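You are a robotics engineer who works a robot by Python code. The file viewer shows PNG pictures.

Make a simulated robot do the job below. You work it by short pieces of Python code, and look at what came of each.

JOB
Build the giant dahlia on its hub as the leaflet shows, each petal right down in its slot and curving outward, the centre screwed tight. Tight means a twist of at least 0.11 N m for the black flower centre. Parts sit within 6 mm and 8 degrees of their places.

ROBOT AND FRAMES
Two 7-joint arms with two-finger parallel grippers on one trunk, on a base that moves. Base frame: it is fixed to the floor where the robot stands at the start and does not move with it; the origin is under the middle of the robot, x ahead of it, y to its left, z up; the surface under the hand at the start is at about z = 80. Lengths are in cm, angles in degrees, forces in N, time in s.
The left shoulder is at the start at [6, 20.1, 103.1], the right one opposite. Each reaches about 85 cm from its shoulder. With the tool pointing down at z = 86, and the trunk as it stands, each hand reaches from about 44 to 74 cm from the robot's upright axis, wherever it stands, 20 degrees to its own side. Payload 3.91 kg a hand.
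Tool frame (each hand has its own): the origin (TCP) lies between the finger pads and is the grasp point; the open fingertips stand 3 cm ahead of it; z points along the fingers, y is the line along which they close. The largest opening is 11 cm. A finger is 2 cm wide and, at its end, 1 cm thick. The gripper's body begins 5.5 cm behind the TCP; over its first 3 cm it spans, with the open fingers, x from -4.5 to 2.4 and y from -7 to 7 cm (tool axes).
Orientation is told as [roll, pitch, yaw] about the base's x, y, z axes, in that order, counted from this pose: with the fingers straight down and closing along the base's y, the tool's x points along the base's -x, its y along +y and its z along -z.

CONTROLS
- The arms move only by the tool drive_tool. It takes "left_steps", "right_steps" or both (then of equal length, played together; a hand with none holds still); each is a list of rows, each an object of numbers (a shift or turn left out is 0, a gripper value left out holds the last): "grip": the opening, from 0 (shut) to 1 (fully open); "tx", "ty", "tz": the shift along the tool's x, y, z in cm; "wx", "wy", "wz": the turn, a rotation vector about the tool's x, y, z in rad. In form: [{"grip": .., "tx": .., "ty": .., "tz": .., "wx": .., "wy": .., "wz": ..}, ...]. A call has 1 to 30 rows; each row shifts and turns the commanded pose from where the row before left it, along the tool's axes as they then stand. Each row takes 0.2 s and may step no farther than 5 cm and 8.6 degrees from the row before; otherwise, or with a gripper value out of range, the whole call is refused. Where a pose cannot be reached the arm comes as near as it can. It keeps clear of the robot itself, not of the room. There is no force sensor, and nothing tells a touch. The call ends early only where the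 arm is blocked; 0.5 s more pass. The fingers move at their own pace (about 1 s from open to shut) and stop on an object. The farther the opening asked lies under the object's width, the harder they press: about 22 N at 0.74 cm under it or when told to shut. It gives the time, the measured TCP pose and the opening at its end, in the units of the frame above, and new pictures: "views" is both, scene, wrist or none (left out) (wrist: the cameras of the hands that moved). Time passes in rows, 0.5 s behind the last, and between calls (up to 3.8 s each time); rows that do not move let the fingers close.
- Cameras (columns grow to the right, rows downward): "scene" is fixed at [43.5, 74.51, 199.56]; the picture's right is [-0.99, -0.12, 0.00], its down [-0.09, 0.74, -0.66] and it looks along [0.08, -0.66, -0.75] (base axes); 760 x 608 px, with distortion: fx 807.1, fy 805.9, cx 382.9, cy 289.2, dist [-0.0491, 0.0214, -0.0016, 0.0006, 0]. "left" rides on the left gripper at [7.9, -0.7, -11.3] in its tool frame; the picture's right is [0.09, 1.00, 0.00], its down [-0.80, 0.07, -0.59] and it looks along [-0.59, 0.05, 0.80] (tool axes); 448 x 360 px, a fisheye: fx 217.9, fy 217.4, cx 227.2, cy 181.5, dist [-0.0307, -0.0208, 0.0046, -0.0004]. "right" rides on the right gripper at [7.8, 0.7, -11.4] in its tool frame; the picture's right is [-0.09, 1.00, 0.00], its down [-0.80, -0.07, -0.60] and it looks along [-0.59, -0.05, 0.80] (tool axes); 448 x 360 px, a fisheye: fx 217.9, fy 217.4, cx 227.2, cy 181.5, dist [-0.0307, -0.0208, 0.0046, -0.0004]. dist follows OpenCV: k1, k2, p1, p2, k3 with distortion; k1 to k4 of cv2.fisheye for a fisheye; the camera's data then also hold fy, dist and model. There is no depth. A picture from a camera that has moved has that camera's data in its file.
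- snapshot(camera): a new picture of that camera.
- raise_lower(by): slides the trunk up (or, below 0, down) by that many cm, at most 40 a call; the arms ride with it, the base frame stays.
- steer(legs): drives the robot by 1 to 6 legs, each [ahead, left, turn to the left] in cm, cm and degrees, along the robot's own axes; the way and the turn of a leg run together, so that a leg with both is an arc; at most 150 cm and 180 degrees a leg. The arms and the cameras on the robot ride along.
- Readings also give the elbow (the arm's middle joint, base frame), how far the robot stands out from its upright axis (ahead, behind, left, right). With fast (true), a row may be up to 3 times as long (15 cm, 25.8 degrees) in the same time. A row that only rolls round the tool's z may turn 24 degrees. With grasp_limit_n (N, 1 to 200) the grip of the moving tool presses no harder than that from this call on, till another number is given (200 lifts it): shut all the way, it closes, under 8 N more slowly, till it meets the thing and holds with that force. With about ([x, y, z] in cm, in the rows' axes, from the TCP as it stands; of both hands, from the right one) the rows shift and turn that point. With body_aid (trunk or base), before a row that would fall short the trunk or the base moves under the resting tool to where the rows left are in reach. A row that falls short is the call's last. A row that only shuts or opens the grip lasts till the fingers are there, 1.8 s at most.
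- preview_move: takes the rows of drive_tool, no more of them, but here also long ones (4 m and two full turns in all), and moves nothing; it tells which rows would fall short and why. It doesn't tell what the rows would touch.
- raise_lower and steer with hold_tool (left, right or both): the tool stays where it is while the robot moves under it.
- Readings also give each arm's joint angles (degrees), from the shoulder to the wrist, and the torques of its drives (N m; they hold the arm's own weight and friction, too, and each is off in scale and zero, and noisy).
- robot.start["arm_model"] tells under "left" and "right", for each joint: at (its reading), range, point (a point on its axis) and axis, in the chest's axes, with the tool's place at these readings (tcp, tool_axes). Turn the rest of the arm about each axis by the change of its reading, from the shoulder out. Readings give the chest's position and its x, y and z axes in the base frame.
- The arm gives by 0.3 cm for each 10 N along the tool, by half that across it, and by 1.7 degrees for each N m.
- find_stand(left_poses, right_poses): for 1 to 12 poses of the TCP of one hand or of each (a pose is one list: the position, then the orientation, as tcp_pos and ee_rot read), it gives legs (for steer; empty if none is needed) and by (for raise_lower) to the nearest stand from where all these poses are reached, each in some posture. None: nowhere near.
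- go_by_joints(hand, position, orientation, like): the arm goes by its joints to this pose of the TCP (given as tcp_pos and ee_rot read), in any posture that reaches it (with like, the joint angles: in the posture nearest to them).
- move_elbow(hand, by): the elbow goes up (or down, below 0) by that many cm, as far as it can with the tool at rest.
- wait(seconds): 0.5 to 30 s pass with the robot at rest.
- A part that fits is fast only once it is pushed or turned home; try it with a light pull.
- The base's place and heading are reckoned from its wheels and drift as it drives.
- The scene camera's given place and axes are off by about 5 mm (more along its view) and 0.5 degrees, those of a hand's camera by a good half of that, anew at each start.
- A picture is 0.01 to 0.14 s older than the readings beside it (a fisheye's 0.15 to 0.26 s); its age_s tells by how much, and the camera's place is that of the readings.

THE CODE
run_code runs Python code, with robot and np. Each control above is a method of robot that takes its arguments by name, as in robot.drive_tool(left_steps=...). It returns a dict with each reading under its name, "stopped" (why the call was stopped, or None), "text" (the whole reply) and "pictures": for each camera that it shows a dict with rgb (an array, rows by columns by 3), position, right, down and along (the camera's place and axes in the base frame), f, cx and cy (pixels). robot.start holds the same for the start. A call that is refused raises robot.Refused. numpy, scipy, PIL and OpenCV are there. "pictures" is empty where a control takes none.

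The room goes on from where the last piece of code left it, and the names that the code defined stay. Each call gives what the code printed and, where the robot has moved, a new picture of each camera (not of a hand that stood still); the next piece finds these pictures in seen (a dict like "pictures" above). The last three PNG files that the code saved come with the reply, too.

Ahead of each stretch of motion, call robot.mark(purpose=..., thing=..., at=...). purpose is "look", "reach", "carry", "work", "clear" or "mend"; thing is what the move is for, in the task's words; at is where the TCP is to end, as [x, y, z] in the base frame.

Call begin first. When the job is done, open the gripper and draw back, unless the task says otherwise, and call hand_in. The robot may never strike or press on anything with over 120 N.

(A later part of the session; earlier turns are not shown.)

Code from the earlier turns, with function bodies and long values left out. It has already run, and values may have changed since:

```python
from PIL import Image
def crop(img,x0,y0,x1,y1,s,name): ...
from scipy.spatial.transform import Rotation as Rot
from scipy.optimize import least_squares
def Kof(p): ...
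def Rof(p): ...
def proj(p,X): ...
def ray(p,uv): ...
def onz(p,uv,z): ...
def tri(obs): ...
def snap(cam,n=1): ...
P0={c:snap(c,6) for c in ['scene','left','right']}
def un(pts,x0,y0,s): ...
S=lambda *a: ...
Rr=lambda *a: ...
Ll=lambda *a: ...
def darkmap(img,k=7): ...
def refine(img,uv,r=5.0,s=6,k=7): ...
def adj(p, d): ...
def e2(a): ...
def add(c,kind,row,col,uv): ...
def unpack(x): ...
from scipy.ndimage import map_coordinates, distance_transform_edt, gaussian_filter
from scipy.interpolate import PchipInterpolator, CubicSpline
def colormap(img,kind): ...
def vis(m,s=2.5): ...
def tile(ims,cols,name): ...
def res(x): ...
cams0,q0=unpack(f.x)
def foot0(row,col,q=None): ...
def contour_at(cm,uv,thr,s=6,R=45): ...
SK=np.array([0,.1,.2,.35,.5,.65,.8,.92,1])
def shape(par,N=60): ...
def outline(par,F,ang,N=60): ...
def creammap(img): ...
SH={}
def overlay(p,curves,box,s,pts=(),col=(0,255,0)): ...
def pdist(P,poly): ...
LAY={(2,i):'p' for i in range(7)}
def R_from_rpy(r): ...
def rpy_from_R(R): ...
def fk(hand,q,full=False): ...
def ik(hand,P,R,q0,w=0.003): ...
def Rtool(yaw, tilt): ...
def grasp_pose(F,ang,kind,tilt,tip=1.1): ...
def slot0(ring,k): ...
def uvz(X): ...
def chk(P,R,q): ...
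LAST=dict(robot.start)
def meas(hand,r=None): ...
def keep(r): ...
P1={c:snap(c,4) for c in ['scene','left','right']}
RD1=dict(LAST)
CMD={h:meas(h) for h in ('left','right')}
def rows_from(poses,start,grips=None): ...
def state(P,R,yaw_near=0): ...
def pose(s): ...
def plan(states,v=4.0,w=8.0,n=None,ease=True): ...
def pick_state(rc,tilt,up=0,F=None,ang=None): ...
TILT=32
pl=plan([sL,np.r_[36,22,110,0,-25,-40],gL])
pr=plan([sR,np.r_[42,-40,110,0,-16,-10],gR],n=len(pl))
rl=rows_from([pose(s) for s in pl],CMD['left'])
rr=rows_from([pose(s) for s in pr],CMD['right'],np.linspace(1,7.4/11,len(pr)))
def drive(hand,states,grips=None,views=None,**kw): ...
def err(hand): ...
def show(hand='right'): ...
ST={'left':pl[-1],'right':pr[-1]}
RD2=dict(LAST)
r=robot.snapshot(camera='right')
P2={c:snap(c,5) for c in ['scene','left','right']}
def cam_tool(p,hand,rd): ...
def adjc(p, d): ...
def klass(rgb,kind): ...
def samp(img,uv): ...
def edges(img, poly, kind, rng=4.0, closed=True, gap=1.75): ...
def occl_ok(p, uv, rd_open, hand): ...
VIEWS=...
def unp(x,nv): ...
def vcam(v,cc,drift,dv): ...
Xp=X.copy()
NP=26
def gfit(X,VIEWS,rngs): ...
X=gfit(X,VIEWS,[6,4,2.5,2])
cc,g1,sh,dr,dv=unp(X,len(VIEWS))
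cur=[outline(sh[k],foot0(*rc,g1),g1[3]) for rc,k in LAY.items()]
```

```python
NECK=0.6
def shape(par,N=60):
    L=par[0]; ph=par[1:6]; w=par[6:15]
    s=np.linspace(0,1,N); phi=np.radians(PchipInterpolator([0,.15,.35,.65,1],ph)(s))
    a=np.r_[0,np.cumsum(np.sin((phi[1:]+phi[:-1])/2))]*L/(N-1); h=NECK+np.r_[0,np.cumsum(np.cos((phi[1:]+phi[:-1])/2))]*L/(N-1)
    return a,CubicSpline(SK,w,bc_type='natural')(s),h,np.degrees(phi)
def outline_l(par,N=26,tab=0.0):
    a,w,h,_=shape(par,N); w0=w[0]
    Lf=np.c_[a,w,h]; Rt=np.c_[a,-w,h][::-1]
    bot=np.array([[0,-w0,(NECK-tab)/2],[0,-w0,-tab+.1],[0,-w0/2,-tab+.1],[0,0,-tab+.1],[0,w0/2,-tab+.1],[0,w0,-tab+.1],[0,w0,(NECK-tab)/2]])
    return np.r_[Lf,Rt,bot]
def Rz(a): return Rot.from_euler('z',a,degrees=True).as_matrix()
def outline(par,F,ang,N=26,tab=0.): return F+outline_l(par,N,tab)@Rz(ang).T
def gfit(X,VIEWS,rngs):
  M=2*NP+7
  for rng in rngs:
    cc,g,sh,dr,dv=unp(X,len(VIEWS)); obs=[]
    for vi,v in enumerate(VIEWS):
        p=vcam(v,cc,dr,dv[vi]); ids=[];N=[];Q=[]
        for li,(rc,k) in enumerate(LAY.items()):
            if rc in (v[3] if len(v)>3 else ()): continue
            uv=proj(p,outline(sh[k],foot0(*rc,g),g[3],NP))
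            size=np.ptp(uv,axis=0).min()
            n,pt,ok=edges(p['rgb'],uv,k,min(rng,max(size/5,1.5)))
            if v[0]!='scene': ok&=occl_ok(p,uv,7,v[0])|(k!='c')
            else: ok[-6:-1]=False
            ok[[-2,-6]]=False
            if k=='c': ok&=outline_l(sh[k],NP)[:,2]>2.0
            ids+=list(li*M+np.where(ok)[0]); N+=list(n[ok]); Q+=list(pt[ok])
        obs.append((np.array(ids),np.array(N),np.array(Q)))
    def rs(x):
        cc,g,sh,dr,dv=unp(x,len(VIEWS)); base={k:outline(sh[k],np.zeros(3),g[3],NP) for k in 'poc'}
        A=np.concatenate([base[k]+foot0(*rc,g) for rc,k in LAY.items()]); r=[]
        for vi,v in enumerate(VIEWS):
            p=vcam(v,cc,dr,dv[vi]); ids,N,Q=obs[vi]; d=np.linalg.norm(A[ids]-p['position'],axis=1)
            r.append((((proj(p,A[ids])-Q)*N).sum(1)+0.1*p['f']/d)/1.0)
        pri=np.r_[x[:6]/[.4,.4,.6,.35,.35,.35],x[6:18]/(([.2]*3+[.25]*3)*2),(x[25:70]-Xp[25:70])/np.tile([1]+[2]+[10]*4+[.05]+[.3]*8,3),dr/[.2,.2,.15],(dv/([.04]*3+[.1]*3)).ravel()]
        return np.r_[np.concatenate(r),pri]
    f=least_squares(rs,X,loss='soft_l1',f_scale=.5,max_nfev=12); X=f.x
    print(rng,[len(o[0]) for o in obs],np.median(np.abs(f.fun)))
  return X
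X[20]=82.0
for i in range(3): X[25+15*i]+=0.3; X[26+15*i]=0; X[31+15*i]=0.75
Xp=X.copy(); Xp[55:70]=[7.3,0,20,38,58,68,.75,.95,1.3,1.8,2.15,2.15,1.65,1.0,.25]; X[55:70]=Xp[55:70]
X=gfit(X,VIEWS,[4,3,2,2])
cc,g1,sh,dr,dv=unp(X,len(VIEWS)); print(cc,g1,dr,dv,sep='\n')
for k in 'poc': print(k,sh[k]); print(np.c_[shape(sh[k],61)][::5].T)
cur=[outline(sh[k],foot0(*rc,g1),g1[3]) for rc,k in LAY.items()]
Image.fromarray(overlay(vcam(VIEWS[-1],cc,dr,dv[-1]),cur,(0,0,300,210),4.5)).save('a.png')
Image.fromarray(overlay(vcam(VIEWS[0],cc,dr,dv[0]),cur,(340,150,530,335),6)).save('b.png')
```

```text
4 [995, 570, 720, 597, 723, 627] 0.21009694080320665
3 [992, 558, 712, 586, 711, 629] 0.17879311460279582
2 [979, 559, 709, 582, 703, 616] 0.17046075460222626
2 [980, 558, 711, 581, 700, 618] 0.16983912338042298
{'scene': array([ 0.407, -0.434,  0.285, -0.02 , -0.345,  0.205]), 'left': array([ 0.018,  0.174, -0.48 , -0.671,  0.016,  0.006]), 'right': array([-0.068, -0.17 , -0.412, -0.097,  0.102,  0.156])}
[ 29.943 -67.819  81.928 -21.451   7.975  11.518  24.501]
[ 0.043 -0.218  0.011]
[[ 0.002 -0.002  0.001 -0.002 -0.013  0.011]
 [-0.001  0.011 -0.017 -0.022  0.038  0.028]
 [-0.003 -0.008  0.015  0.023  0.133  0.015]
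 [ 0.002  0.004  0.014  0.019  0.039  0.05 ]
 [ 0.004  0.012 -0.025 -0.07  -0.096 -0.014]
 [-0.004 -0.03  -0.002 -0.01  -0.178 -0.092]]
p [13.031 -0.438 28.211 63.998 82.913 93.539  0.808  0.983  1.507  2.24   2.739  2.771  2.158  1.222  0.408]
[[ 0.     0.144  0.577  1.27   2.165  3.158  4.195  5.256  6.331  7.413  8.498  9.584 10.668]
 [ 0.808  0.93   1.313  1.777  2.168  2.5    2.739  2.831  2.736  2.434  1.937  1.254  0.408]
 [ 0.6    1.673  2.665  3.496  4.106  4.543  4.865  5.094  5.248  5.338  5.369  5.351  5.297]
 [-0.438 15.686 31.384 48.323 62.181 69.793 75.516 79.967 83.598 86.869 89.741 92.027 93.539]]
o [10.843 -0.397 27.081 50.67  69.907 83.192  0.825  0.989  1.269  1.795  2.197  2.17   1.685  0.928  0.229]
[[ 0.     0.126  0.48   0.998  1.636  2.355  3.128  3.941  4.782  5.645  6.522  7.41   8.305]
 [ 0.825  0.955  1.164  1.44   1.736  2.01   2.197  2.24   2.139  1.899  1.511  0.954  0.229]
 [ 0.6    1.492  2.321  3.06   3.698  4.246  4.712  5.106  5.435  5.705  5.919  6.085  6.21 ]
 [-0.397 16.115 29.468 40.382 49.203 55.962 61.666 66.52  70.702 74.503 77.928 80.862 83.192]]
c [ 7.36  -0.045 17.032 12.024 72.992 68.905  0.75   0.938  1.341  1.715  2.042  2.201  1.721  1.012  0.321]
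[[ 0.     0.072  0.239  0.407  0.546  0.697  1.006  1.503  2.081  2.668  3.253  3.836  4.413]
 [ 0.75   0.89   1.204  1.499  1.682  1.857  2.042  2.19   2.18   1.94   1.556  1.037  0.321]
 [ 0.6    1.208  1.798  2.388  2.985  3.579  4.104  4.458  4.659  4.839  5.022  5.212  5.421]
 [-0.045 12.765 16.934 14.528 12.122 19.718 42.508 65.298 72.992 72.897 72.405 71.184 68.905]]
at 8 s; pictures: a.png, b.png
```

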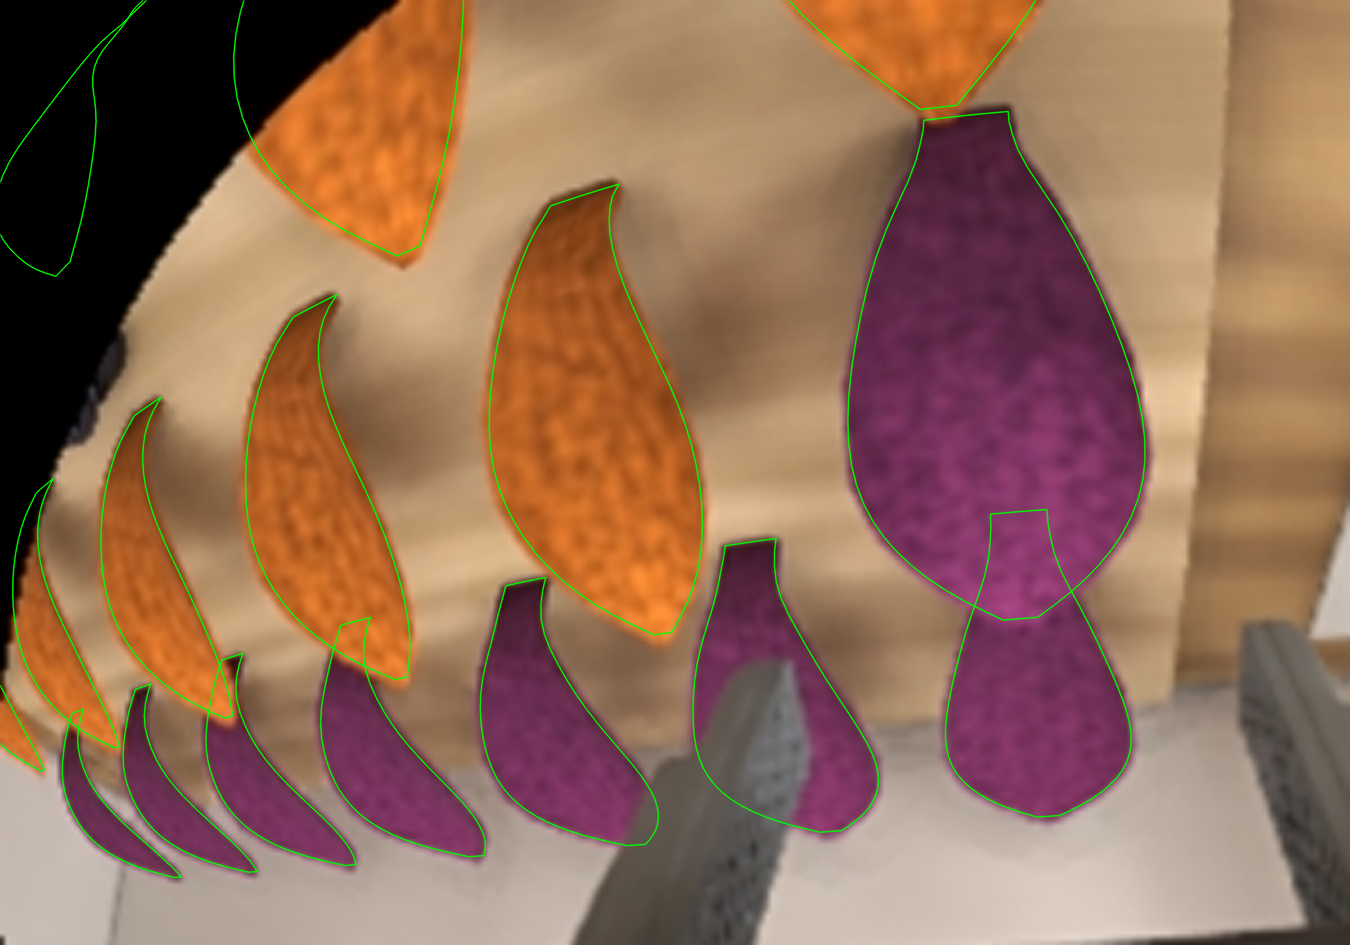

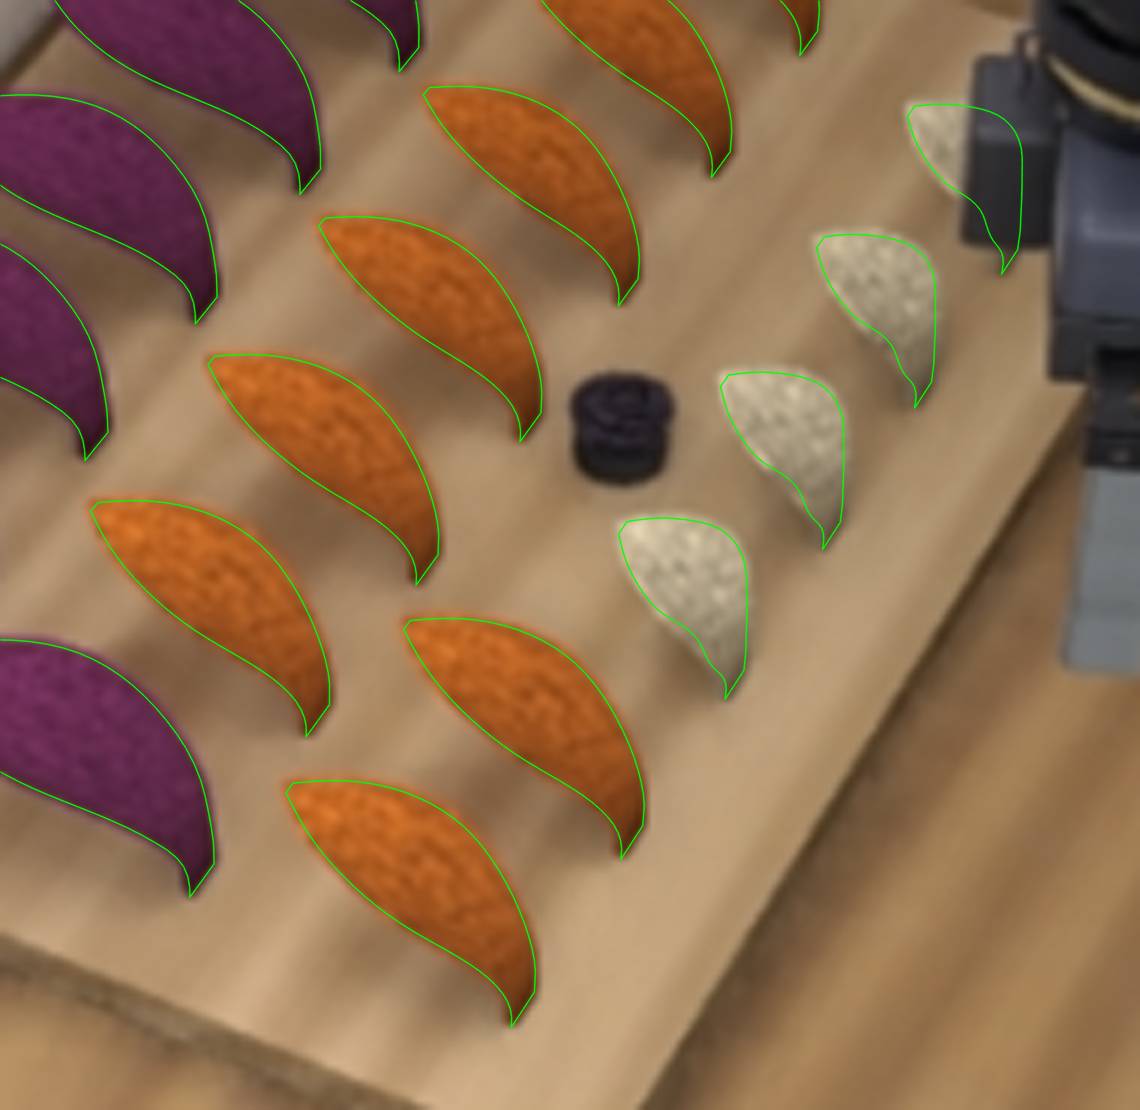

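```python
CT=np.array([7.815,0.70,-11.37]); 
CR=np.mean([cam_tool(PP['right'],'right',rd)[1] for PP,rd in ((P0,robot.start),(P1,RD1),(P2,RD2))],0)
def toolcam(p,d):
    q=dict(p); q['position']=CT.copy(); q['right'],q['down'],q['along']=CR; return adjc(q,d)
def fing(op):
    c=[]
    for s in(1,-1):
        y=s*op/2
        c.append(np.array([[1,y,3],[-1,y,3],[-1,y,-3],[1,y,-3]]))
        c.append(np.array([[1,y,3],[1,y+s,3],[1,y+s,0],[1,y,0]]))
    return c
ims=[]
for PP,op in((P0,11.01),(P2,7.37)):
    for d in (np.zeros(6),cc['right']):
        ims.append(overlay(toolcam(PP['right'],d),fing(op),(100,125,360,220),5))
tile(ims,1,'a.png')
```

```text
at 8 s; pictures: a.png
```

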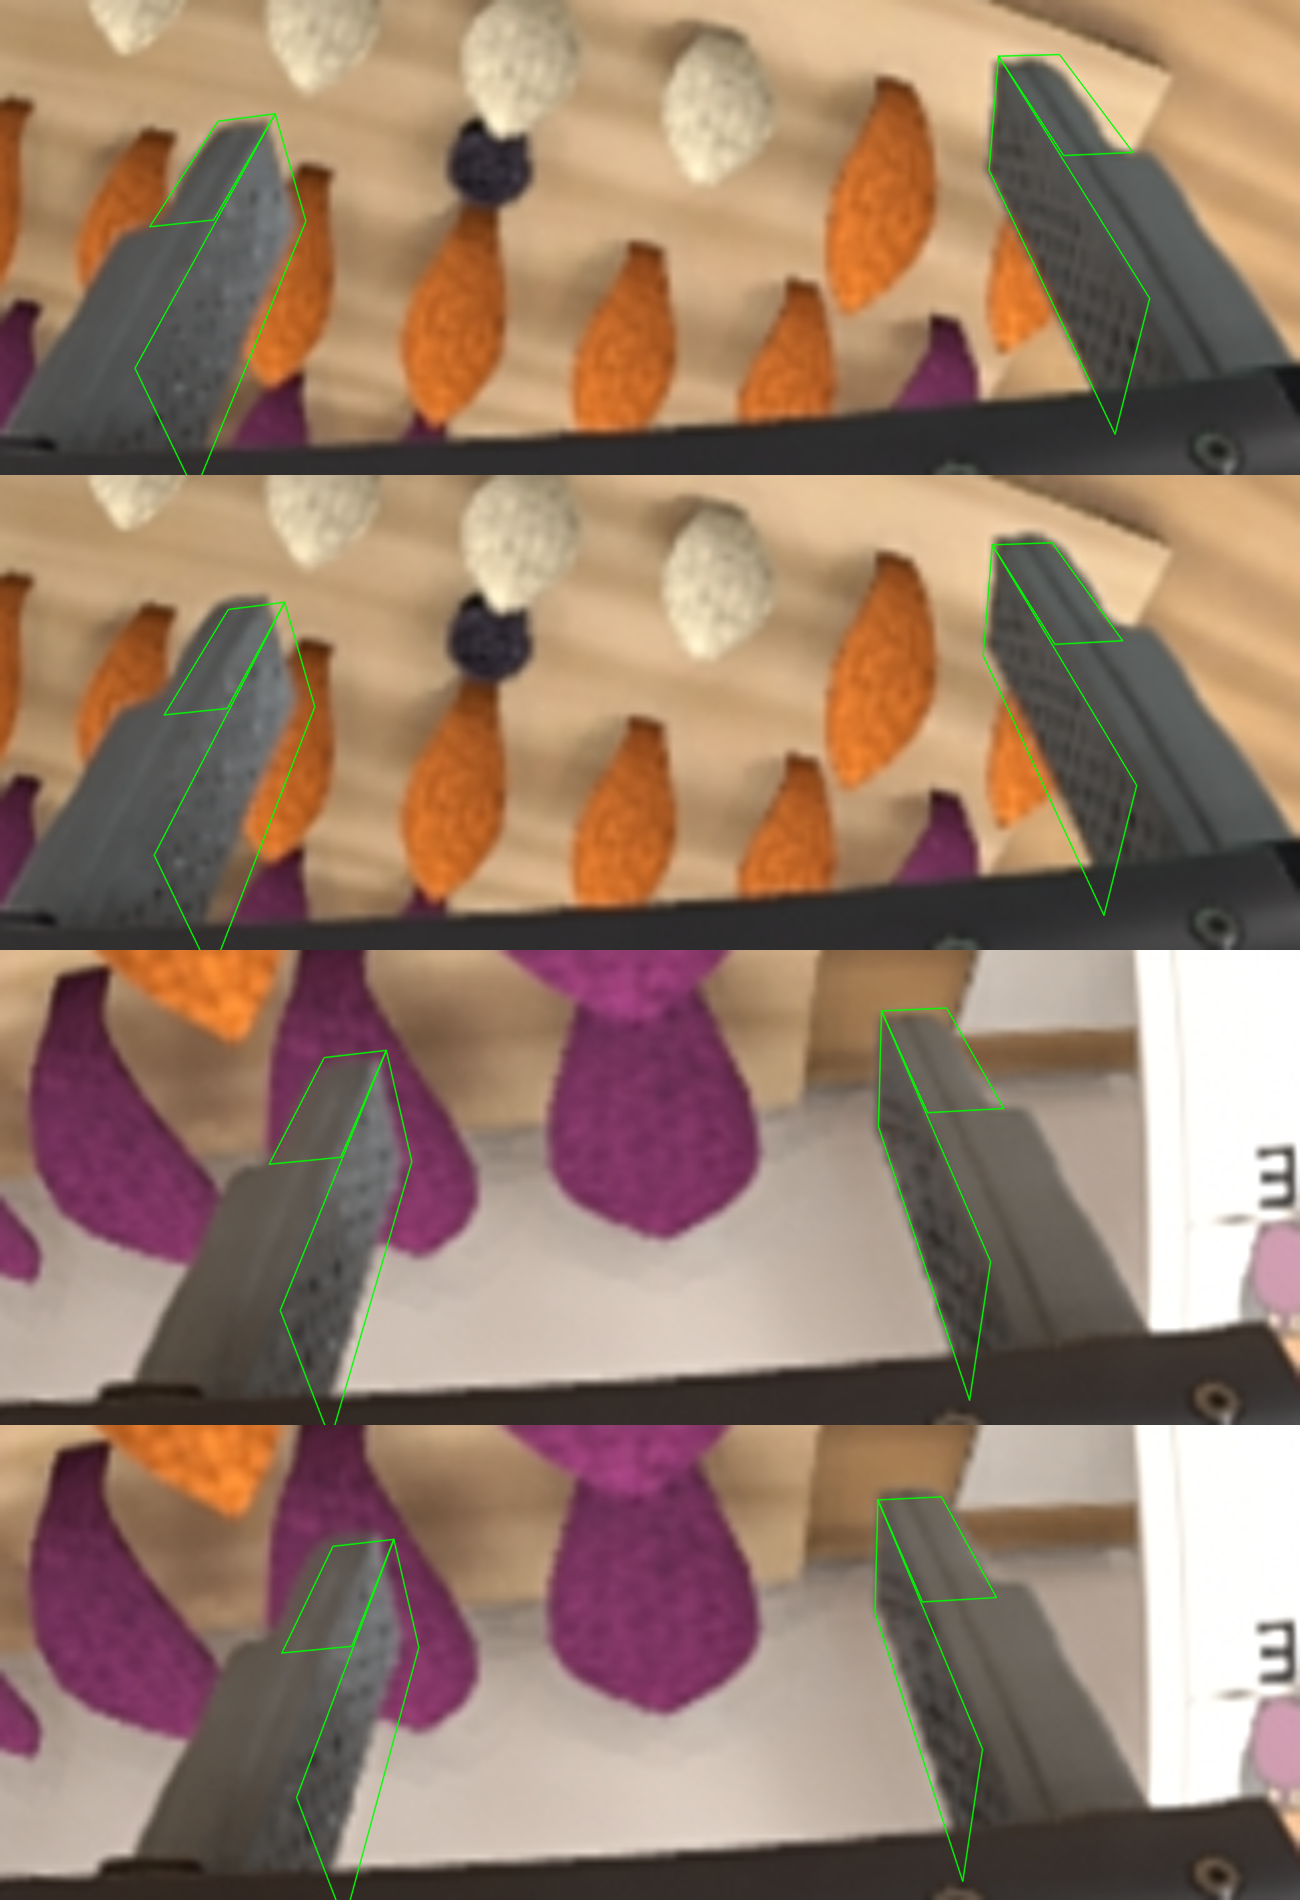

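```python
tipnom=proj(toolcam(P2['right'],np.zeros(6)),[0,0,3])[0]+[-0.95,0.35]
def finger_res(d): return np.r_[(proj(toolcam(P2['right'],d),[0,0,3])[0]-tipnom)/0.15,d[2]/0.05]
import inspect
def gfit(X,VIEWS,rngs):
  M=2*NP+7
  for rng in rngs:
    cc,g,sh,dr,dv=unp(X,len(VIEWS)); obs=[]
    for vi,v in enumerate(VIEWS):
        p=vcam(v,cc,dr,dv[vi]); ids=[];N=[];Q=[]
        for li,(rc,k) in enumerate(LAY.items()):
            if rc in (v[3] if len(v)>3 else ()): continue
            uv=proj(p,outline(sh[k],foot0(*rc,g),g[3],NP))
            size=np.ptp(uv,axis=0).min()
            n,pt,ok=edges(p['rgb'],uv,k,min(rng,max(size/5,1.5)))
            if v[0]!='scene': ok&=occl_ok(p,uv,7,v[0])|(k!='c')
            else: ok[-6:-1]=False
            ok[[-2,-6]]=False
            if k=='c': ok&=outline_l(sh[k],NP)[:,2]>3.0
            ids+=list(li*M+np.where(ok)[0]); N+=list(n[ok]); Q+=list(pt[ok])
        obs.append((np.array(ids),np.array(N),np.array(Q)))
    def rs(x):
        cc,g,sh,dr,dv=unp(x,len(VIEWS)); base={k:outline(sh[k],np.zeros(3),g[3],NP) for k in 'poc'}
        A=np.concatenate([base[k]+foot0(*rc,g) for rc,k in LAY.items()]); r=[]
        for vi,v in enumerate(VIEWS):
            p=vcam(v,cc,dr,dv[vi]); ids,N,Q=obs[vi]; d=np.linalg.norm(A[ids]-p['position'],axis=1)
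            r.append((((proj(p,A[ids])-Q)*N).sum(1)+0.1*p['f']/d)/1.0)
        r=np.concatenate(r); r=np.sign(r)*np.sqrt(0.5*(np.sqrt(1+(r/.5)**2)-1))
        pri=np.r_[x[:6]/[.4,.4,.6,.35,.35,.35],x[6:18]/(([.2]*3+[.25]*3)*2),(x[25:70]-Xp[25:70])/np.tile([1]+[2]+[6]*4+[.05]+[.3]*8,3),dr/[.2,.2,.15],(dv/([.05]*3+[.1]*3)).ravel(),finger_res(x[12:18])]
        return np.r_[r,pri]
    f=least_squares(rs,X,max_nfev=12); X=f.x
    print(rng,[len(o[0]) for o in obs],np.median(np.abs(f.fun)))
  return X
X=gfit(X,VIEWS,[3,2,2])
cc,g1,sh,dr,dv=unp(X,len(VIEWS)); print(cc,g1,dr,dv,sep='\n')
for k in 'poc': print(k,sh[k]); print(np.c_[shape(sh[k],61)][::5].T)
def fit_petal(p,kind,F,ang,rngs=(5,3,2),sig=(.3,.3,.1,1,1,1.5),tab=0.,mask=None,R0=None):
    # pose of one petal (shift in world, rotation about its foot) from its outline in one picture
    L=outline_l(sh[kind],40,tab); R0=Rz(ang) if R0 is None else R0; x=np.zeros(6)
    W=lambda x:F+x[:3]+L@(R0@Rot.from_rotvec(np.radians(x[3:])).as_matrix()).T
    for rng in rngs:
        uv=proj(p,W(x)); n,pt,ok=edges(p['rgb'],uv,kind,rng); ok[[-2,-6]]=False
        if mask is not None: ok&=mask(L,uv)
        def rs(x):
            A=W(x)[ok]; d=np.linalg.norm(A-p['position'],axis=1)
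            r=((proj(p,A)-pt[ok])*n[ok]).sum(1)+0.1*p['f']/d
            return np.r_[np.sign(r)*np.sqrt(0.5*(np.sqrt(1+(r/.5)**2)-1))*1.5,x/sig]
        f=least_squares(rs,x); x=f.x
    return x,int(ok.sum()),float(np.median(np.abs(f.fun))),W(x)
pc=adjc(P2['right'],cc['right'])
for rc in [(1,6),(1,5),(1,4),(2,6),(2,4)]: print(rc,fit_petal(pc,LAY[rc],foot0(*rc,g1),g1[3])[:3])
```

```text
3 [958, 535, 692, 565, 685, 618] 0.16866281994579022
2 [959, 530, 693, 559, 685, 618] 0.16830195147711705
2 [959, 530, 693, 559, 685, 618] 0.16905476845540085
{'scene': array([ 0.148, -0.369,  0.704,  0.007, -0.371,  0.238]), 'left': array([-0.035,  0.349, -0.081, -0.671, -0.022, -0.028]), 'right': array([ 0.058, -0.088, -0.032, -0.225,  0.025,  0.137])}
[ 30.35  -67.746  81.91  -21.465   7.958  11.505  24.468]
[ 0.081 -0.234  0.025]
[[ 0.002 -0.006  0.005  0.001 -0.03   0.019]
 [-0.01   0.028 -0.037 -0.047  0.028  0.027]
 [-0.005 -0.009  0.021  0.001  0.088  0.014]
 [ 0.005  0.019  0.018 -0.024  0.051  0.039]
 [ 0.003  0.031 -0.026 -0.108 -0.091 -0.018]
 [-0.006 -0.072 -0.018  0.056 -0.09  -0.046]]
p [12.991 -0.324 28.902 63.883 82.949 93.287  0.792  0.987  1.51   2.24   2.735  2.764  2.15   1.214  0.397]
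[[ 0.     0.151  0.593  1.291  2.185  3.174  4.207  5.265  6.337  7.416  8.498  9.58  10.661]
 [ 0.792  0.932  1.318  1.779  2.169  2.499  2.735  2.824  2.728  2.425  1.929  1.245  0.397]
 [ 0.6    1.668  2.653  3.475  4.082  4.52   4.842  5.069  5.222  5.312  5.344  5.328  5.278]
 [-0.324 16.26  32.056 48.607 62.082 69.7   75.498 80.01  83.624 86.847 89.666 91.881 93.287]]
o [10.786 -0.046 28.167 50.423 70.075 82.883  0.808  0.995  1.274  1.798  2.193  2.163  1.677  0.926  0.233]
[[ 0.     0.137  0.504  1.029  1.664  2.376  3.144  3.953  4.791  5.649  6.523  7.406  8.296]
 [ 0.808  0.959  1.171  1.444  1.74   2.011  2.193  2.234  2.132  1.891  1.505  0.952  0.233]
 [ 0.6    1.485  2.303  3.032  3.667  4.214  4.68   5.071  5.396  5.663  5.875  6.041  6.168]
 [-0.046 17.127 30.48  40.736 48.99  55.742 61.622 66.654 70.859 74.598 77.941 80.749 82.883]]
c [ 7.312 -0.316  8.494 23.705 66.98  73.685  0.75   0.94   1.327  1.647  2.063  2.193  1.693  0.974  0.28 ]
[[ 0.     0.021  0.094  0.225  0.419  0.694  1.085  1.582  2.135  2.703  3.279  3.861  4.445]
 [ 0.75   0.892  1.2    1.46   1.612  1.825  2.063  2.206  2.167  1.915  1.526  1.     0.28 ]
 [ 0.6    1.209  1.813  2.408  2.985  3.528  3.993  4.343  4.599  4.819  5.017  5.198  5.371]
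 [-0.316  4.309  9.592 15.307 22.123 32.704 47.708 61.252 67.546 70.07  72.006 73.247 73.685]]
(1, 6) (array([ 0.129, -0.009,  0.024,  0.164, -0.209,  0.145]), 77, 0.2629065392518058)
(1, 5) (array([ 0.048,  0.012,  0.069, -0.253, -0.277, -0.414]), 85, 0.27713673361434116)
(1, 4) (array([ 0.071,  0.012,  0.102, -0.492, -0.033, -0.517]), 85, 0.26993288938566984)
(2, 6) (array([ 0.183,  0.013,  0.027,  0.254, -0.315, -0.112]), 65, 0.1753885809841046)
(2, 4) (array([ 0.249, -0.268, -0.18 , -1.053,  1.257, -4.767]), 82, 0.6031339162726622)
at 8 s; pictures: none, as the robot has not moved
```

```python
GR={'p':(5.2,5.05),'o':(4.3,5.2),'c':(1.9,4.5)}
def mstate(hand='right'): return state(*meas(hand),ST[hand][5])
def goal_state(F,ang,kind,tilt,tip=1.2):
    P,R=grasp_pose(F,ang,kind,tilt,tip); return np.r_[P,0,-tilt,ang]
HIST=[]
def look(n=2,cams=('right',)):
    o={c:snap_q(c,n) for c in cams}; o['rd']=dict(LAST); o['cmd']=ST['right'].copy(); HIST.append(o); return o
def snap_q(cam,n):
    ps=[robot.snapshot(camera=cam)['pictures'][cam] for i in range(n)]
    p=dict(ps[-1]); p['rgb']=np.clip(np.mean([q['rgb'].astype(float) for q in ps],0)+.5,0,255).astype(np.uint8); return p
def camstate(p,yn=None):
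    R=Rof(p).T@CR; u,s,vt=np.linalg.svd(R); R=u@vt
    return state(p['position']-R@CT,R,ST['right'][5] if yn is None else yn)
F=foot0(1,6,g1)+[0.1,0,0.03]
G=goal_state(F,g1[3],'p',TILT)
off=ST['right']-(mstate()+camstate(P2['right']))/2; print(off,mstate(),camstate(P2['right']))
off[3:]=0
r=drive('right',plan([ST['right'],G+off],v=1.8)); show()
o=look(3); print(G,mstate(),camstate(o['right']),sep='\n')
pc=adjc(o['right'],cc['right'])
x,n,m,W=fit_petal(pc,'p',F,g1[3]); print(x,n,m)
Image.fromarray(overlay(pc,[W],(100,20,360,220),5)).save('a.png')
```

```text
[ 0.026 -0.017 -0.42   0.165  0.225 -0.114] [ 62.29 -28.66  94.52  -0.2  -32.2  -21.2 ] [ 62.234 -28.764  94.536  -0.131 -32.25  -21.219]
t 9.3 err [-0.21  0.23  0.13] [-0.19 -0.03  0.16] open 7.37 q [-9.3, 60.9, -9.5, 77.9, -65.3, 26.3, 79.2] tq [-5.8, -18.74, 1.22, -3.96, -0.28, -0.08, 0.0] chest [-3.67, -10.16, 111.14]
[ 62.581 -29.073  88.516   0.    -32.    -21.465]
[ 62.4  -28.86  88.23  -0.2  -32.1  -21.2 ]
[ 62.507 -28.844  88.279  -0.257 -32.124 -21.172]
[-0.282  0.375 -0.371 -0.446  2.217  0.029] 64 0.46462445215409753
at 9 s; pictures: scene, right, a.png
```

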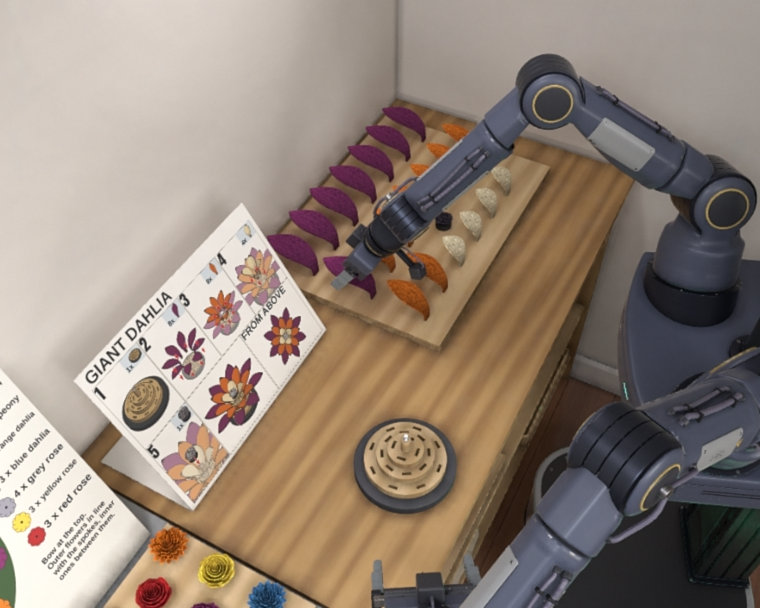

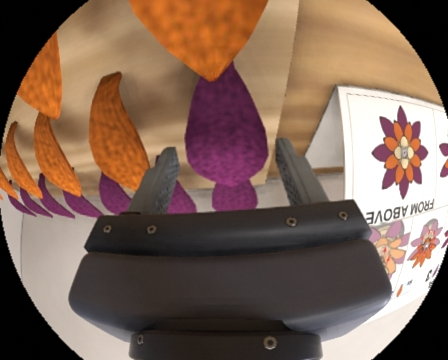

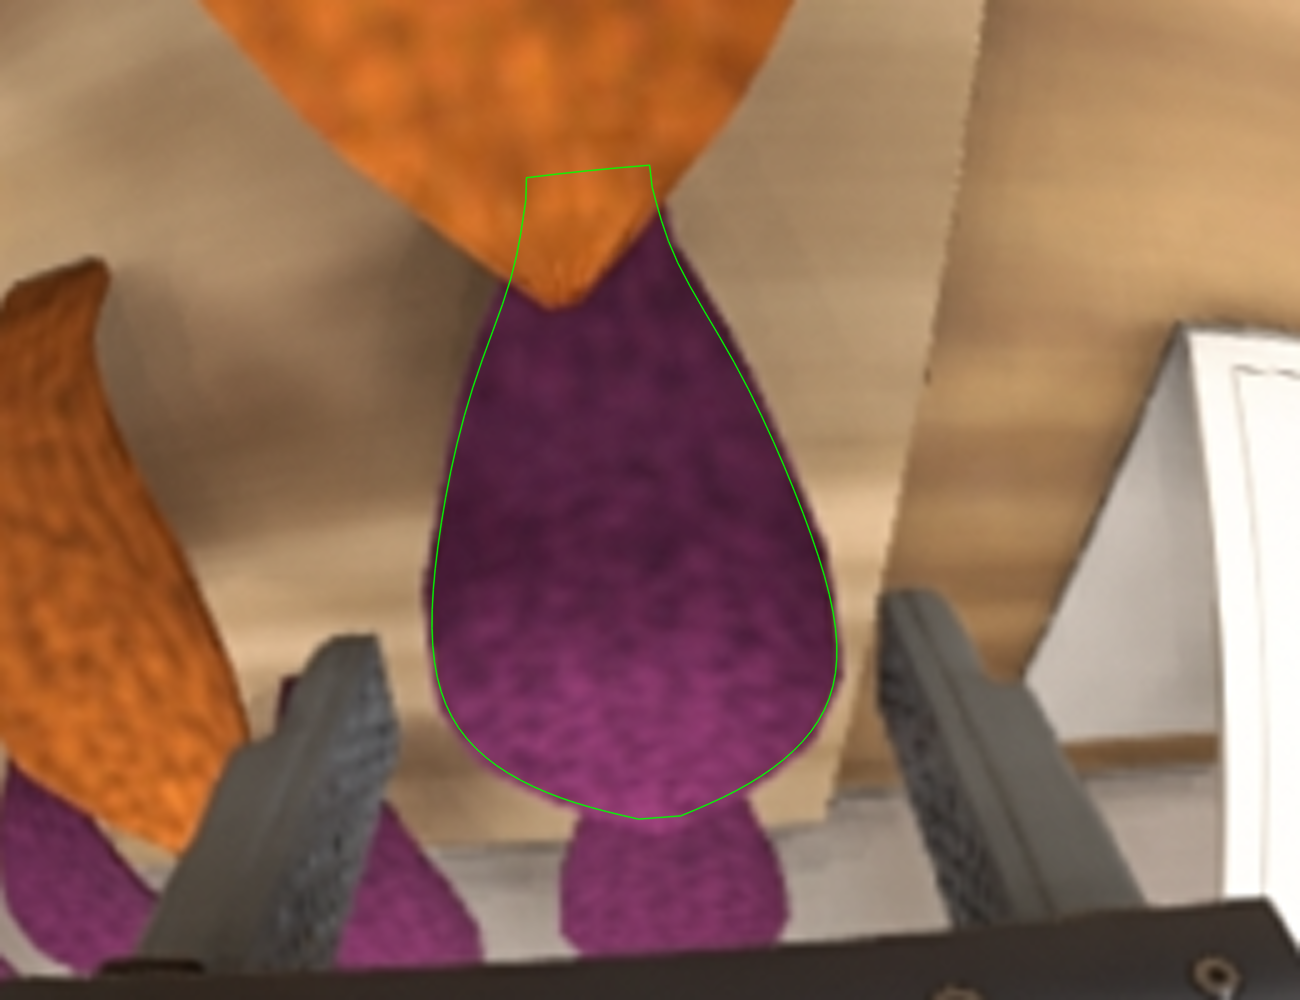

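```python
o2=look(3); print(camstate(o2['right']),o2['right']['age_s'])
pc=adjc(o2['right'],cc['right'])
print(np.abs(o2['right']['rgb'].astype(float)-o['right']['rgb']).mean(), np.abs(seen['right']['rgb'].astype(float)-o['right']['rgb']).mean(),np.abs(r['pictures']['right']['rgb'].astype(float)-o['right']['rgb']).mean() if r['pictures'] else None)
for rc in [(1,6),(1,5),(1,4),(0,6),(0,5)]: print(rc,fit_petal(pc,LAY[rc],foot0(*rc,g1),g1[3],sig=(.5,.5,.5,.2,.2,.2))[:3])
cur=[outline(sh[k],foot0(*rc,g1),g1[3]) for rc,k in LAY.items()]
Image.fromarray(overlay(pc,cur,(0,0,330,230),4.2)).save('a.png')
```

```text
[ 62.507 -28.844  88.279  -0.257 -32.124 -21.172] 0.214
2.451450892857143 1.0328910383597885 None
(1, 6) (array([ 0.038,  0.305, -0.653, -0.044,  0.045,  0.041]), 64, 0.4390421166960312)
(1, 5) (array([ 0.593, -1.153, -1.36 ,  0.023, -0.055, -0.127]), 52, 0.8043557701365396)
(1, 4) (array([-0.064,  0.628, -0.521, -0.104, -0.04 , -0.098]), 73, 0.31104690018581216)
(0, 6) (array([-0.097,  0.366, -0.589,  0.001,  0.003, -0.001]), 22, 0.24956600637247173)
(0, 5) (array([-0.114, -0.081,  0.107,  0.003, -0.003, -0.001]), 2, 0.18846522215674935)
at 9 s; pictures: a.png
```

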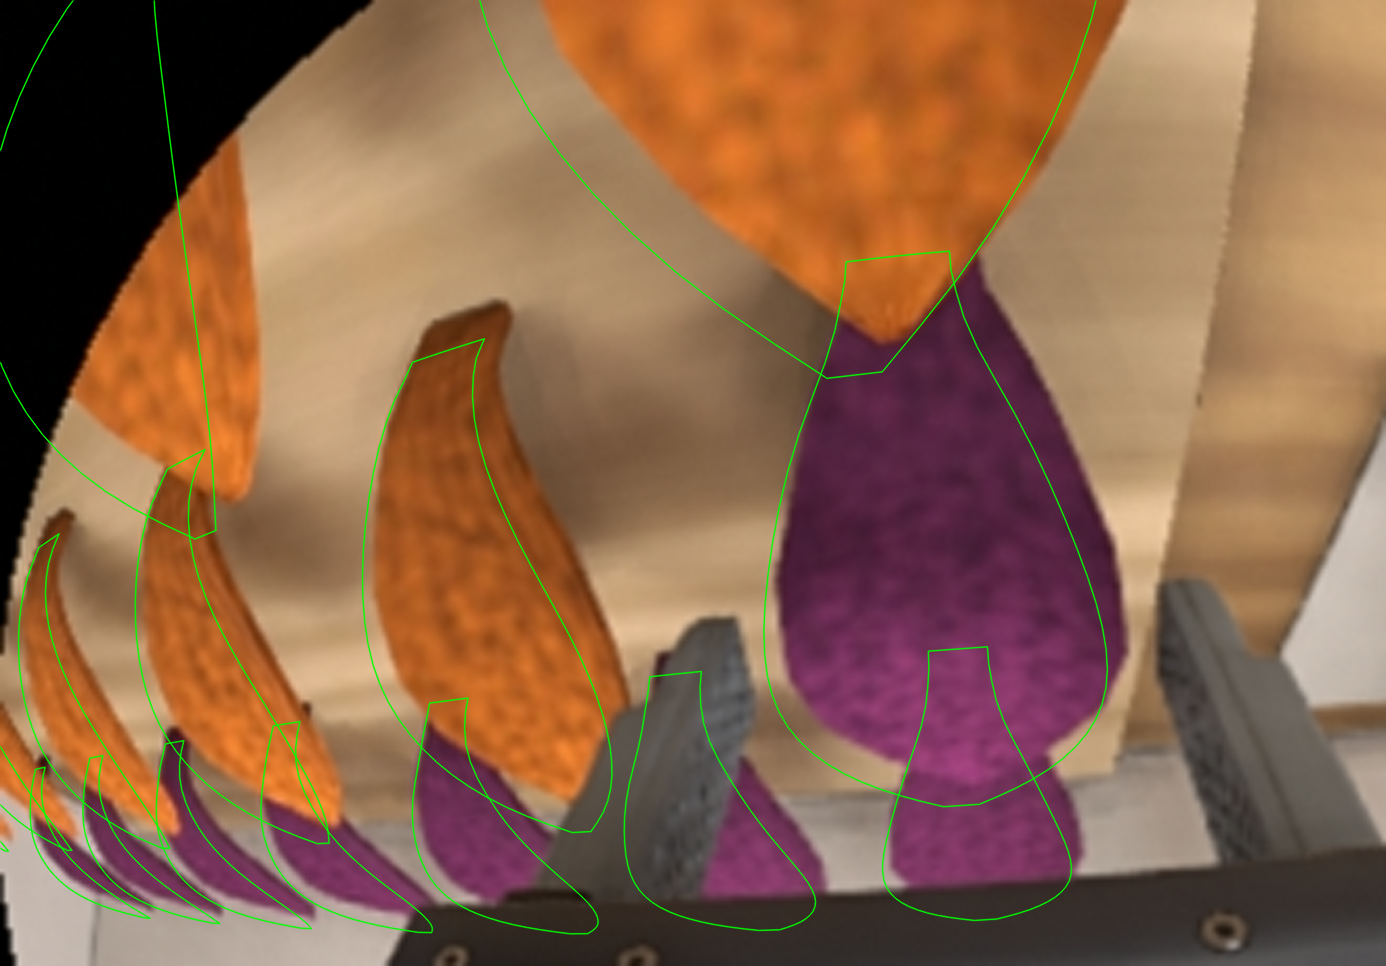

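```python
r=keep(robot.wait(seconds=0.5)); show()
o3=look(3); print(mstate(),camstate(o3['right']),o3['right']['age_s'])
pc=adjc(o3['right'],cc['right'])
for rc in [(1,6),(1,5),(1,4),(0,6)]: print(rc,fit_petal(pc,LAY[rc],foot0(*rc,g1),g1[3],sig=(.5,.5,.5,.2,.2,.2))[:3])
Image.fromarray(overlay(pc,cur,(0,0,330,230),4.2)).save('a.png')
```

```text
t 9.8 err [-0.21  0.24  0.13] [-0.19 -0.03  0.16] open 7.37 q [-9.3, 60.9, -9.5, 77.9, -65.3, 26.3, 79.2] tq [-6.32, -18.03, 1.22, -4.13, -0.27, -0.06, 0.0] chest [-3.68, -10.16, 111.14]
[ 62.4  -28.85  88.23  -0.2  -32.1  -21.2 ] [ 62.506 -28.826  88.259  -0.255 -32.123 -21.183] 0.227
(1, 6) (array([ 0.061,  0.334, -0.319, -0.032,  0.027,  0.014]), 62, 0.39714350861020037)
(1, 5) (array([-0.067,  0.474, -0.22 ,  0.023, -0.045, -0.08 ]), 69, 0.355394514618564)
(1, 4) (array([-0.08 ,  0.719, -0.167, -0.102, -0.   , -0.061]), 71, 0.39350511603941096)
(0, 6) (array([-0.045,  0.374, -0.275,  0.004, -0.009, -0.009]), 21, 0.2714197794560349)
at 10 s; pictures: scene, a.png
```

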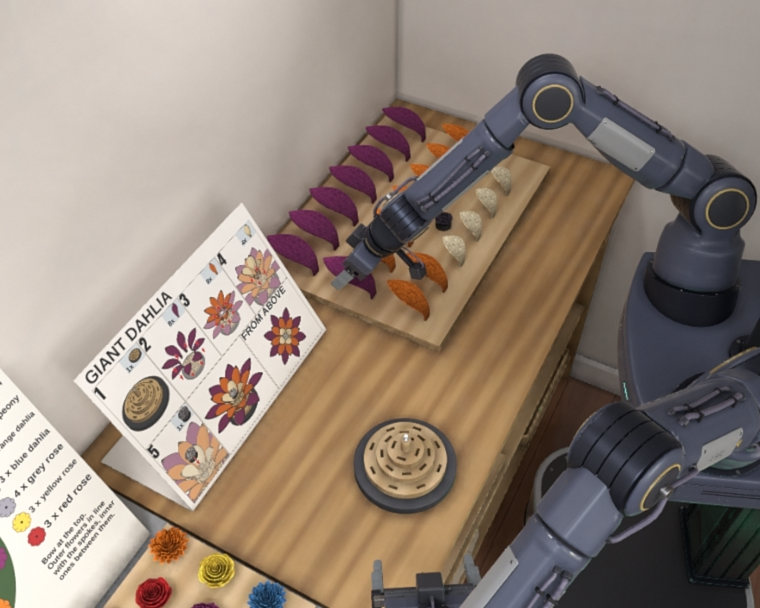

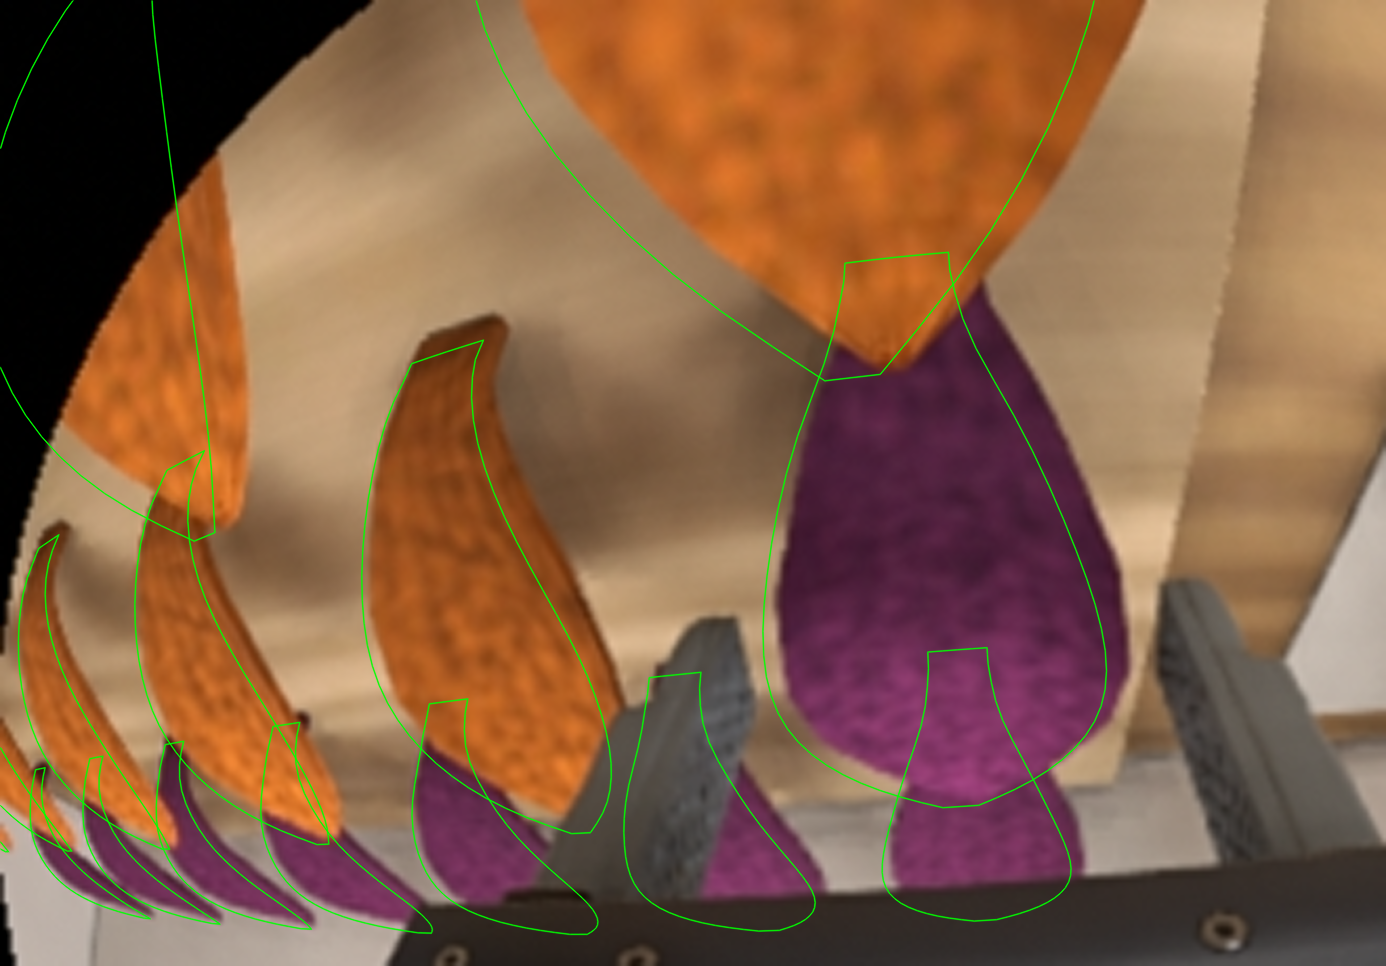

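```python
VIEWS.append(('right',o3['right'],0))
X=np.r_[X,np.zeros(6)]
X[18:21]+=[0,0.35,-0.28]; X[73+6*5:73+6*5+3]=Rof(P2['right'])@np.array([0,0.35,-0.28])
DVS=[[.05]*3+[.1]*3 for v in VIEWS]; DVS[5]=[1.]*3+[1.]*3; DVS[3]=DVS[4]=[.2]*3+[.1]*3
def gfit(X,VIEWS,rngs):
  M=2*NP+7
  for rng in rngs:
    cc,g,sh,dr,dv=unp(X,len(VIEWS)); obs=[]
    for vi,v in enumerate(VIEWS):
        p=vcam(v,cc,dr,dv[vi]); ids=[];N=[];Q=[]
        for li,(rc,k) in enumerate(LAY.items()):
            if rc in (v[3] if len(v)>3 else ()): continue
            uv=proj(p,outline(sh[k],foot0(*rc,g),g[3],NP))
            size=np.ptp(uv,axis=0).min()
            n,pt,ok=edges(p['rgb'],uv,k,min(rng,max(size/5,1.5)))
            if v[0]!='scene': ok&=occl_ok(p,uv,7,v[0])|(k!='c')
            else: ok[-6:-1]=False
            ok[[-2,-6]]=False
            if k=='c': ok&=outline_l(sh[k],NP)[:,2]>3.0
            ids+=list(li*M+np.where(ok)[0]); N+=list(n[ok]); Q+=list(pt[ok])
        obs.append((np.array(ids),np.array(N),np.array(Q)))
    def rs(x):
        cc,g,sh,dr,dv=unp(x,len(VIEWS)); base={k:outline(sh[k],np.zeros(3),g[3],NP) for k in 'poc'}
        A=np.concatenate([base[k]+foot0(*rc,g) for rc,k in LAY.items()]); r=[]
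        for vi,v in enumerate(VIEWS):
            p=vcam(v,cc,dr,dv[vi]); ids,N,Q=obs[vi]; d=np.linalg.norm(A[ids]-p['position'],axis=1)
            r.append((((proj(p,A[ids])-Q)*N).sum(1)+0.1*p['f']/d)/1.0)
        r=np.concatenate(r); r=np.sign(r)*np.sqrt(0.5*(np.sqrt(1+(r/.5)**2)-1))
        pri=np.r_[x[:6]/[.4,.4,.6,.35,.35,.35],x[6:18]/(([.2]*3+[.25]*3)*2),(x[25:70]-Xp[25:70])/np.tile([1]+[2]+[6]*4+[.05]+[.3]*8,3),dr/[.2,.2,.15],(dv/DVS).ravel(),finger_res(x[12:18])]
        return np.r_[r,pri]
    f=least_squares(rs,X,max_nfev=12); X=f.x
    print(rng,[len(o[0]) for o in obs],np.median(np.abs(f.fun)))
  return X
X=gfit(X,VIEWS,[4,3,2,2])
cc,g1,sh,dr,dv=unp(X,len(VIEWS)); print(cc,g1,dr,dv,sep='\n')
for k in 'poc': print(k,sh[k]); print(np.c_[shape(sh[k],61)][::5].T)
pc=adjc(o3['right'],cc['right'])
for rc in [(1,6),(1,5),(1,4),(0,6)]: print(rc,fit_petal(pc,LAY[rc],foot0(*rc,g1),g1[3],sig=(.5,.5,.5,.2,.2,.2))[:3])
G=goal_state(foot0(1,6,g1),g1[3],'p',TILT); print(G,camstate(o3['right']),mstate(),ST['right'])
```

```text
4 [941, 532, 669, 560, 663, 620, 466] 0.18883123564267984
3 [958, 539, 696, 564, 689, 618, 460] 0.17690975623656485
2 [959, 531, 692, 558, 684, 616, 445] 0.17676196193008104
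2 [959, 531, 692, 559, 684, 617, 442] 0.17546047609544285
{'scene': array([ 0.008, -0.074,  0.194, -0.042, -0.344,  0.051]), 'left': array([ 0.101,  0.222,  0.04 , -0.517,  0.111, -0.074]), 'right': array([ 0.018, -0.046, -0.009, -0.069,  0.173,  0.095])}
[ 30.387 -67.698  81.527 -21.309   7.991  11.546  24.529]
[ 0.09  -0.128  0.056]
[[ 0.    -0.001  0.001 -0.003 -0.028  0.004]
 [-0.012  0.001 -0.003  0.031  0.022  0.014]
 [ 0.003  0.001  0.012 -0.017  0.052 -0.007]
 [ 0.068  0.054  0.111  0.041  0.055  0.017]
 [ 0.056  0.211 -0.145 -0.066 -0.034 -0.005]
 [ 0.298 -0.424 -0.016  0.045 -0.143 -0.104]
 [-0.007 -0.01  -0.014 -0.079 -0.064 -0.018]]
p [13.034 -0.045 29.36  64.043 82.99  93.747  0.791  0.991  1.511  2.251  2.746  2.781  2.159  1.223  0.396]
[[ 0.     0.158  0.61   1.316  2.215  3.209  4.246  5.307  6.383  7.465  8.551  9.637 10.721]
 [ 0.791  0.936  1.319  1.782  2.179  2.51   2.746  2.84   2.745  2.437  1.938  1.254  0.396]
 [ 0.6    1.671  2.655  3.475  4.08   4.518  4.839  5.067  5.22   5.308  5.337  5.317  5.259]
 [-0.045 16.687 32.506 48.927 62.257 69.807 75.536 80.018 83.681 86.98  89.88  92.196 93.747]]
o [10.857 -0.657 27.477 50.601 70.088 83.038  0.823  0.995  1.273  1.809  2.208  2.184  1.7    0.943  0.242]
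[[ 0.     0.127  0.486  1.008  1.648  2.366  3.141  3.956  4.799  5.663  6.542  7.431  8.327]
 [ 0.823  0.96   1.169  1.447  1.75   2.024  2.208  2.253  2.153  1.914  1.527  0.97   0.242]
 [ 0.6    1.493  2.321  3.058  3.697  4.246  4.712  5.105  5.432  5.699  5.913  6.078  6.204]
 [-0.657 16.362 29.85  40.537 49.143 55.932 61.743 66.691 70.874 74.63  77.995 80.841 83.038]]
c [ 7.402 -0.328  8.211 22.909 66.893 73.848  0.75   0.944  1.317  1.651  2.064  2.208  1.711  0.983  0.281]
[[ 0.     0.02   0.092  0.22   0.409  0.68   1.07   1.571  2.13   2.705  3.288  3.878  4.47 ]
 [ 0.75   0.897  1.194  1.452  1.615  1.829  2.064  2.213  2.183  1.934  1.542  1.008  0.281]
 [ 0.6    1.216  1.829  2.432  3.018  3.572  4.047  4.405  4.665  4.888  5.087  5.27   5.443]
 [-0.328  4.158  9.271 14.759 21.359 31.911 47.154 61.006 67.478 70.093 72.103 73.393 73.848]]
(1, 6) (array([ 0.042,  0.011,  0.025, -0.027,  0.011,  0.015]), 62, 0.3842356262809774)
(1, 5) (array([-0.046,  0.116,  0.066,  0.052, -0.052, -0.095]), 70, 0.35771755357528073)
(1, 4) (array([-0.069,  0.365,  0.132, -0.089, -0.003, -0.056]), 70, 0.40306854284878835)
(0, 6) (array([-0.016,  0.031,  0.022,  0.01 , -0.013, -0.019]), 23, 0.23468946943268337)
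[ 62.523 -28.768  88.104   0.    -32.    -21.309] [ 62.506 -28.826  88.259  -0.255 -32.123 -21.183] [ 62.4  -28.85  88.23  -0.2  -32.1  -21.2 ] [ 62.607 -29.089  88.097   0.    -32.    -21.465]
at 10 s; pictures: none, as the robot has not moved
```

```python
s=ST['right'].copy()
r=drive('right',[s],[0]); show()
og=look(2)
robot.mark(purpose='carry',thing='purple petal',at=[float(v) for v in goal_state(*slot0(0,0),'p',TILT)[:3]])
up=lambda s,h: np.array(s)+[0,0,h,0,0,0]
r=drive('right',[up(s,h) for h in (0.5,1.3,2.8,4.8,6.5,7.5,7.5,7.5)]); show()
o4=look(3); print(mstate(),camstate(o4['right']))
tile([overlay(o3['right'],[],(140,30,330,200),5),overlay(og['right'],[],(140,30,330,200),5),overlay(o4['right'],[],(140,30,330,200),5),overlay(o4['right'],[],(185,35,255,100),13)],2,'a.png')
```

```text
t 11.1 err [-0.18  0.21  0.14] [-0.04  0.12  0.21] open 5.78 q [-9.0, 60.9, -9.1, 77.7, -64.9, 26.5, 78.5] tq [-6.52, -17.22, 1.66, -2.86, -0.1, -0.18, 0.09] chest [-3.68, -10.17, 111.14]
t 12.8 err [-0.02  0.28 -0.06] [0.07 0.19 0.16] open 5.78 q [-8.7, 52.4, -4.0, 78.4, -58.9, 34.1, 69.1] tq [-5.62, -17.87, 1.81, -4.18, -0.36, -0.22, 0.04] chest [-3.68, -10.16, 111.14]
[ 62.59 -28.81  95.54   0.   -31.8  -21.3 ] [ 62.606 -28.86   95.713   0.071 -31.793 -21.359]
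at 13 s; pictures: scene, right, a.png
```

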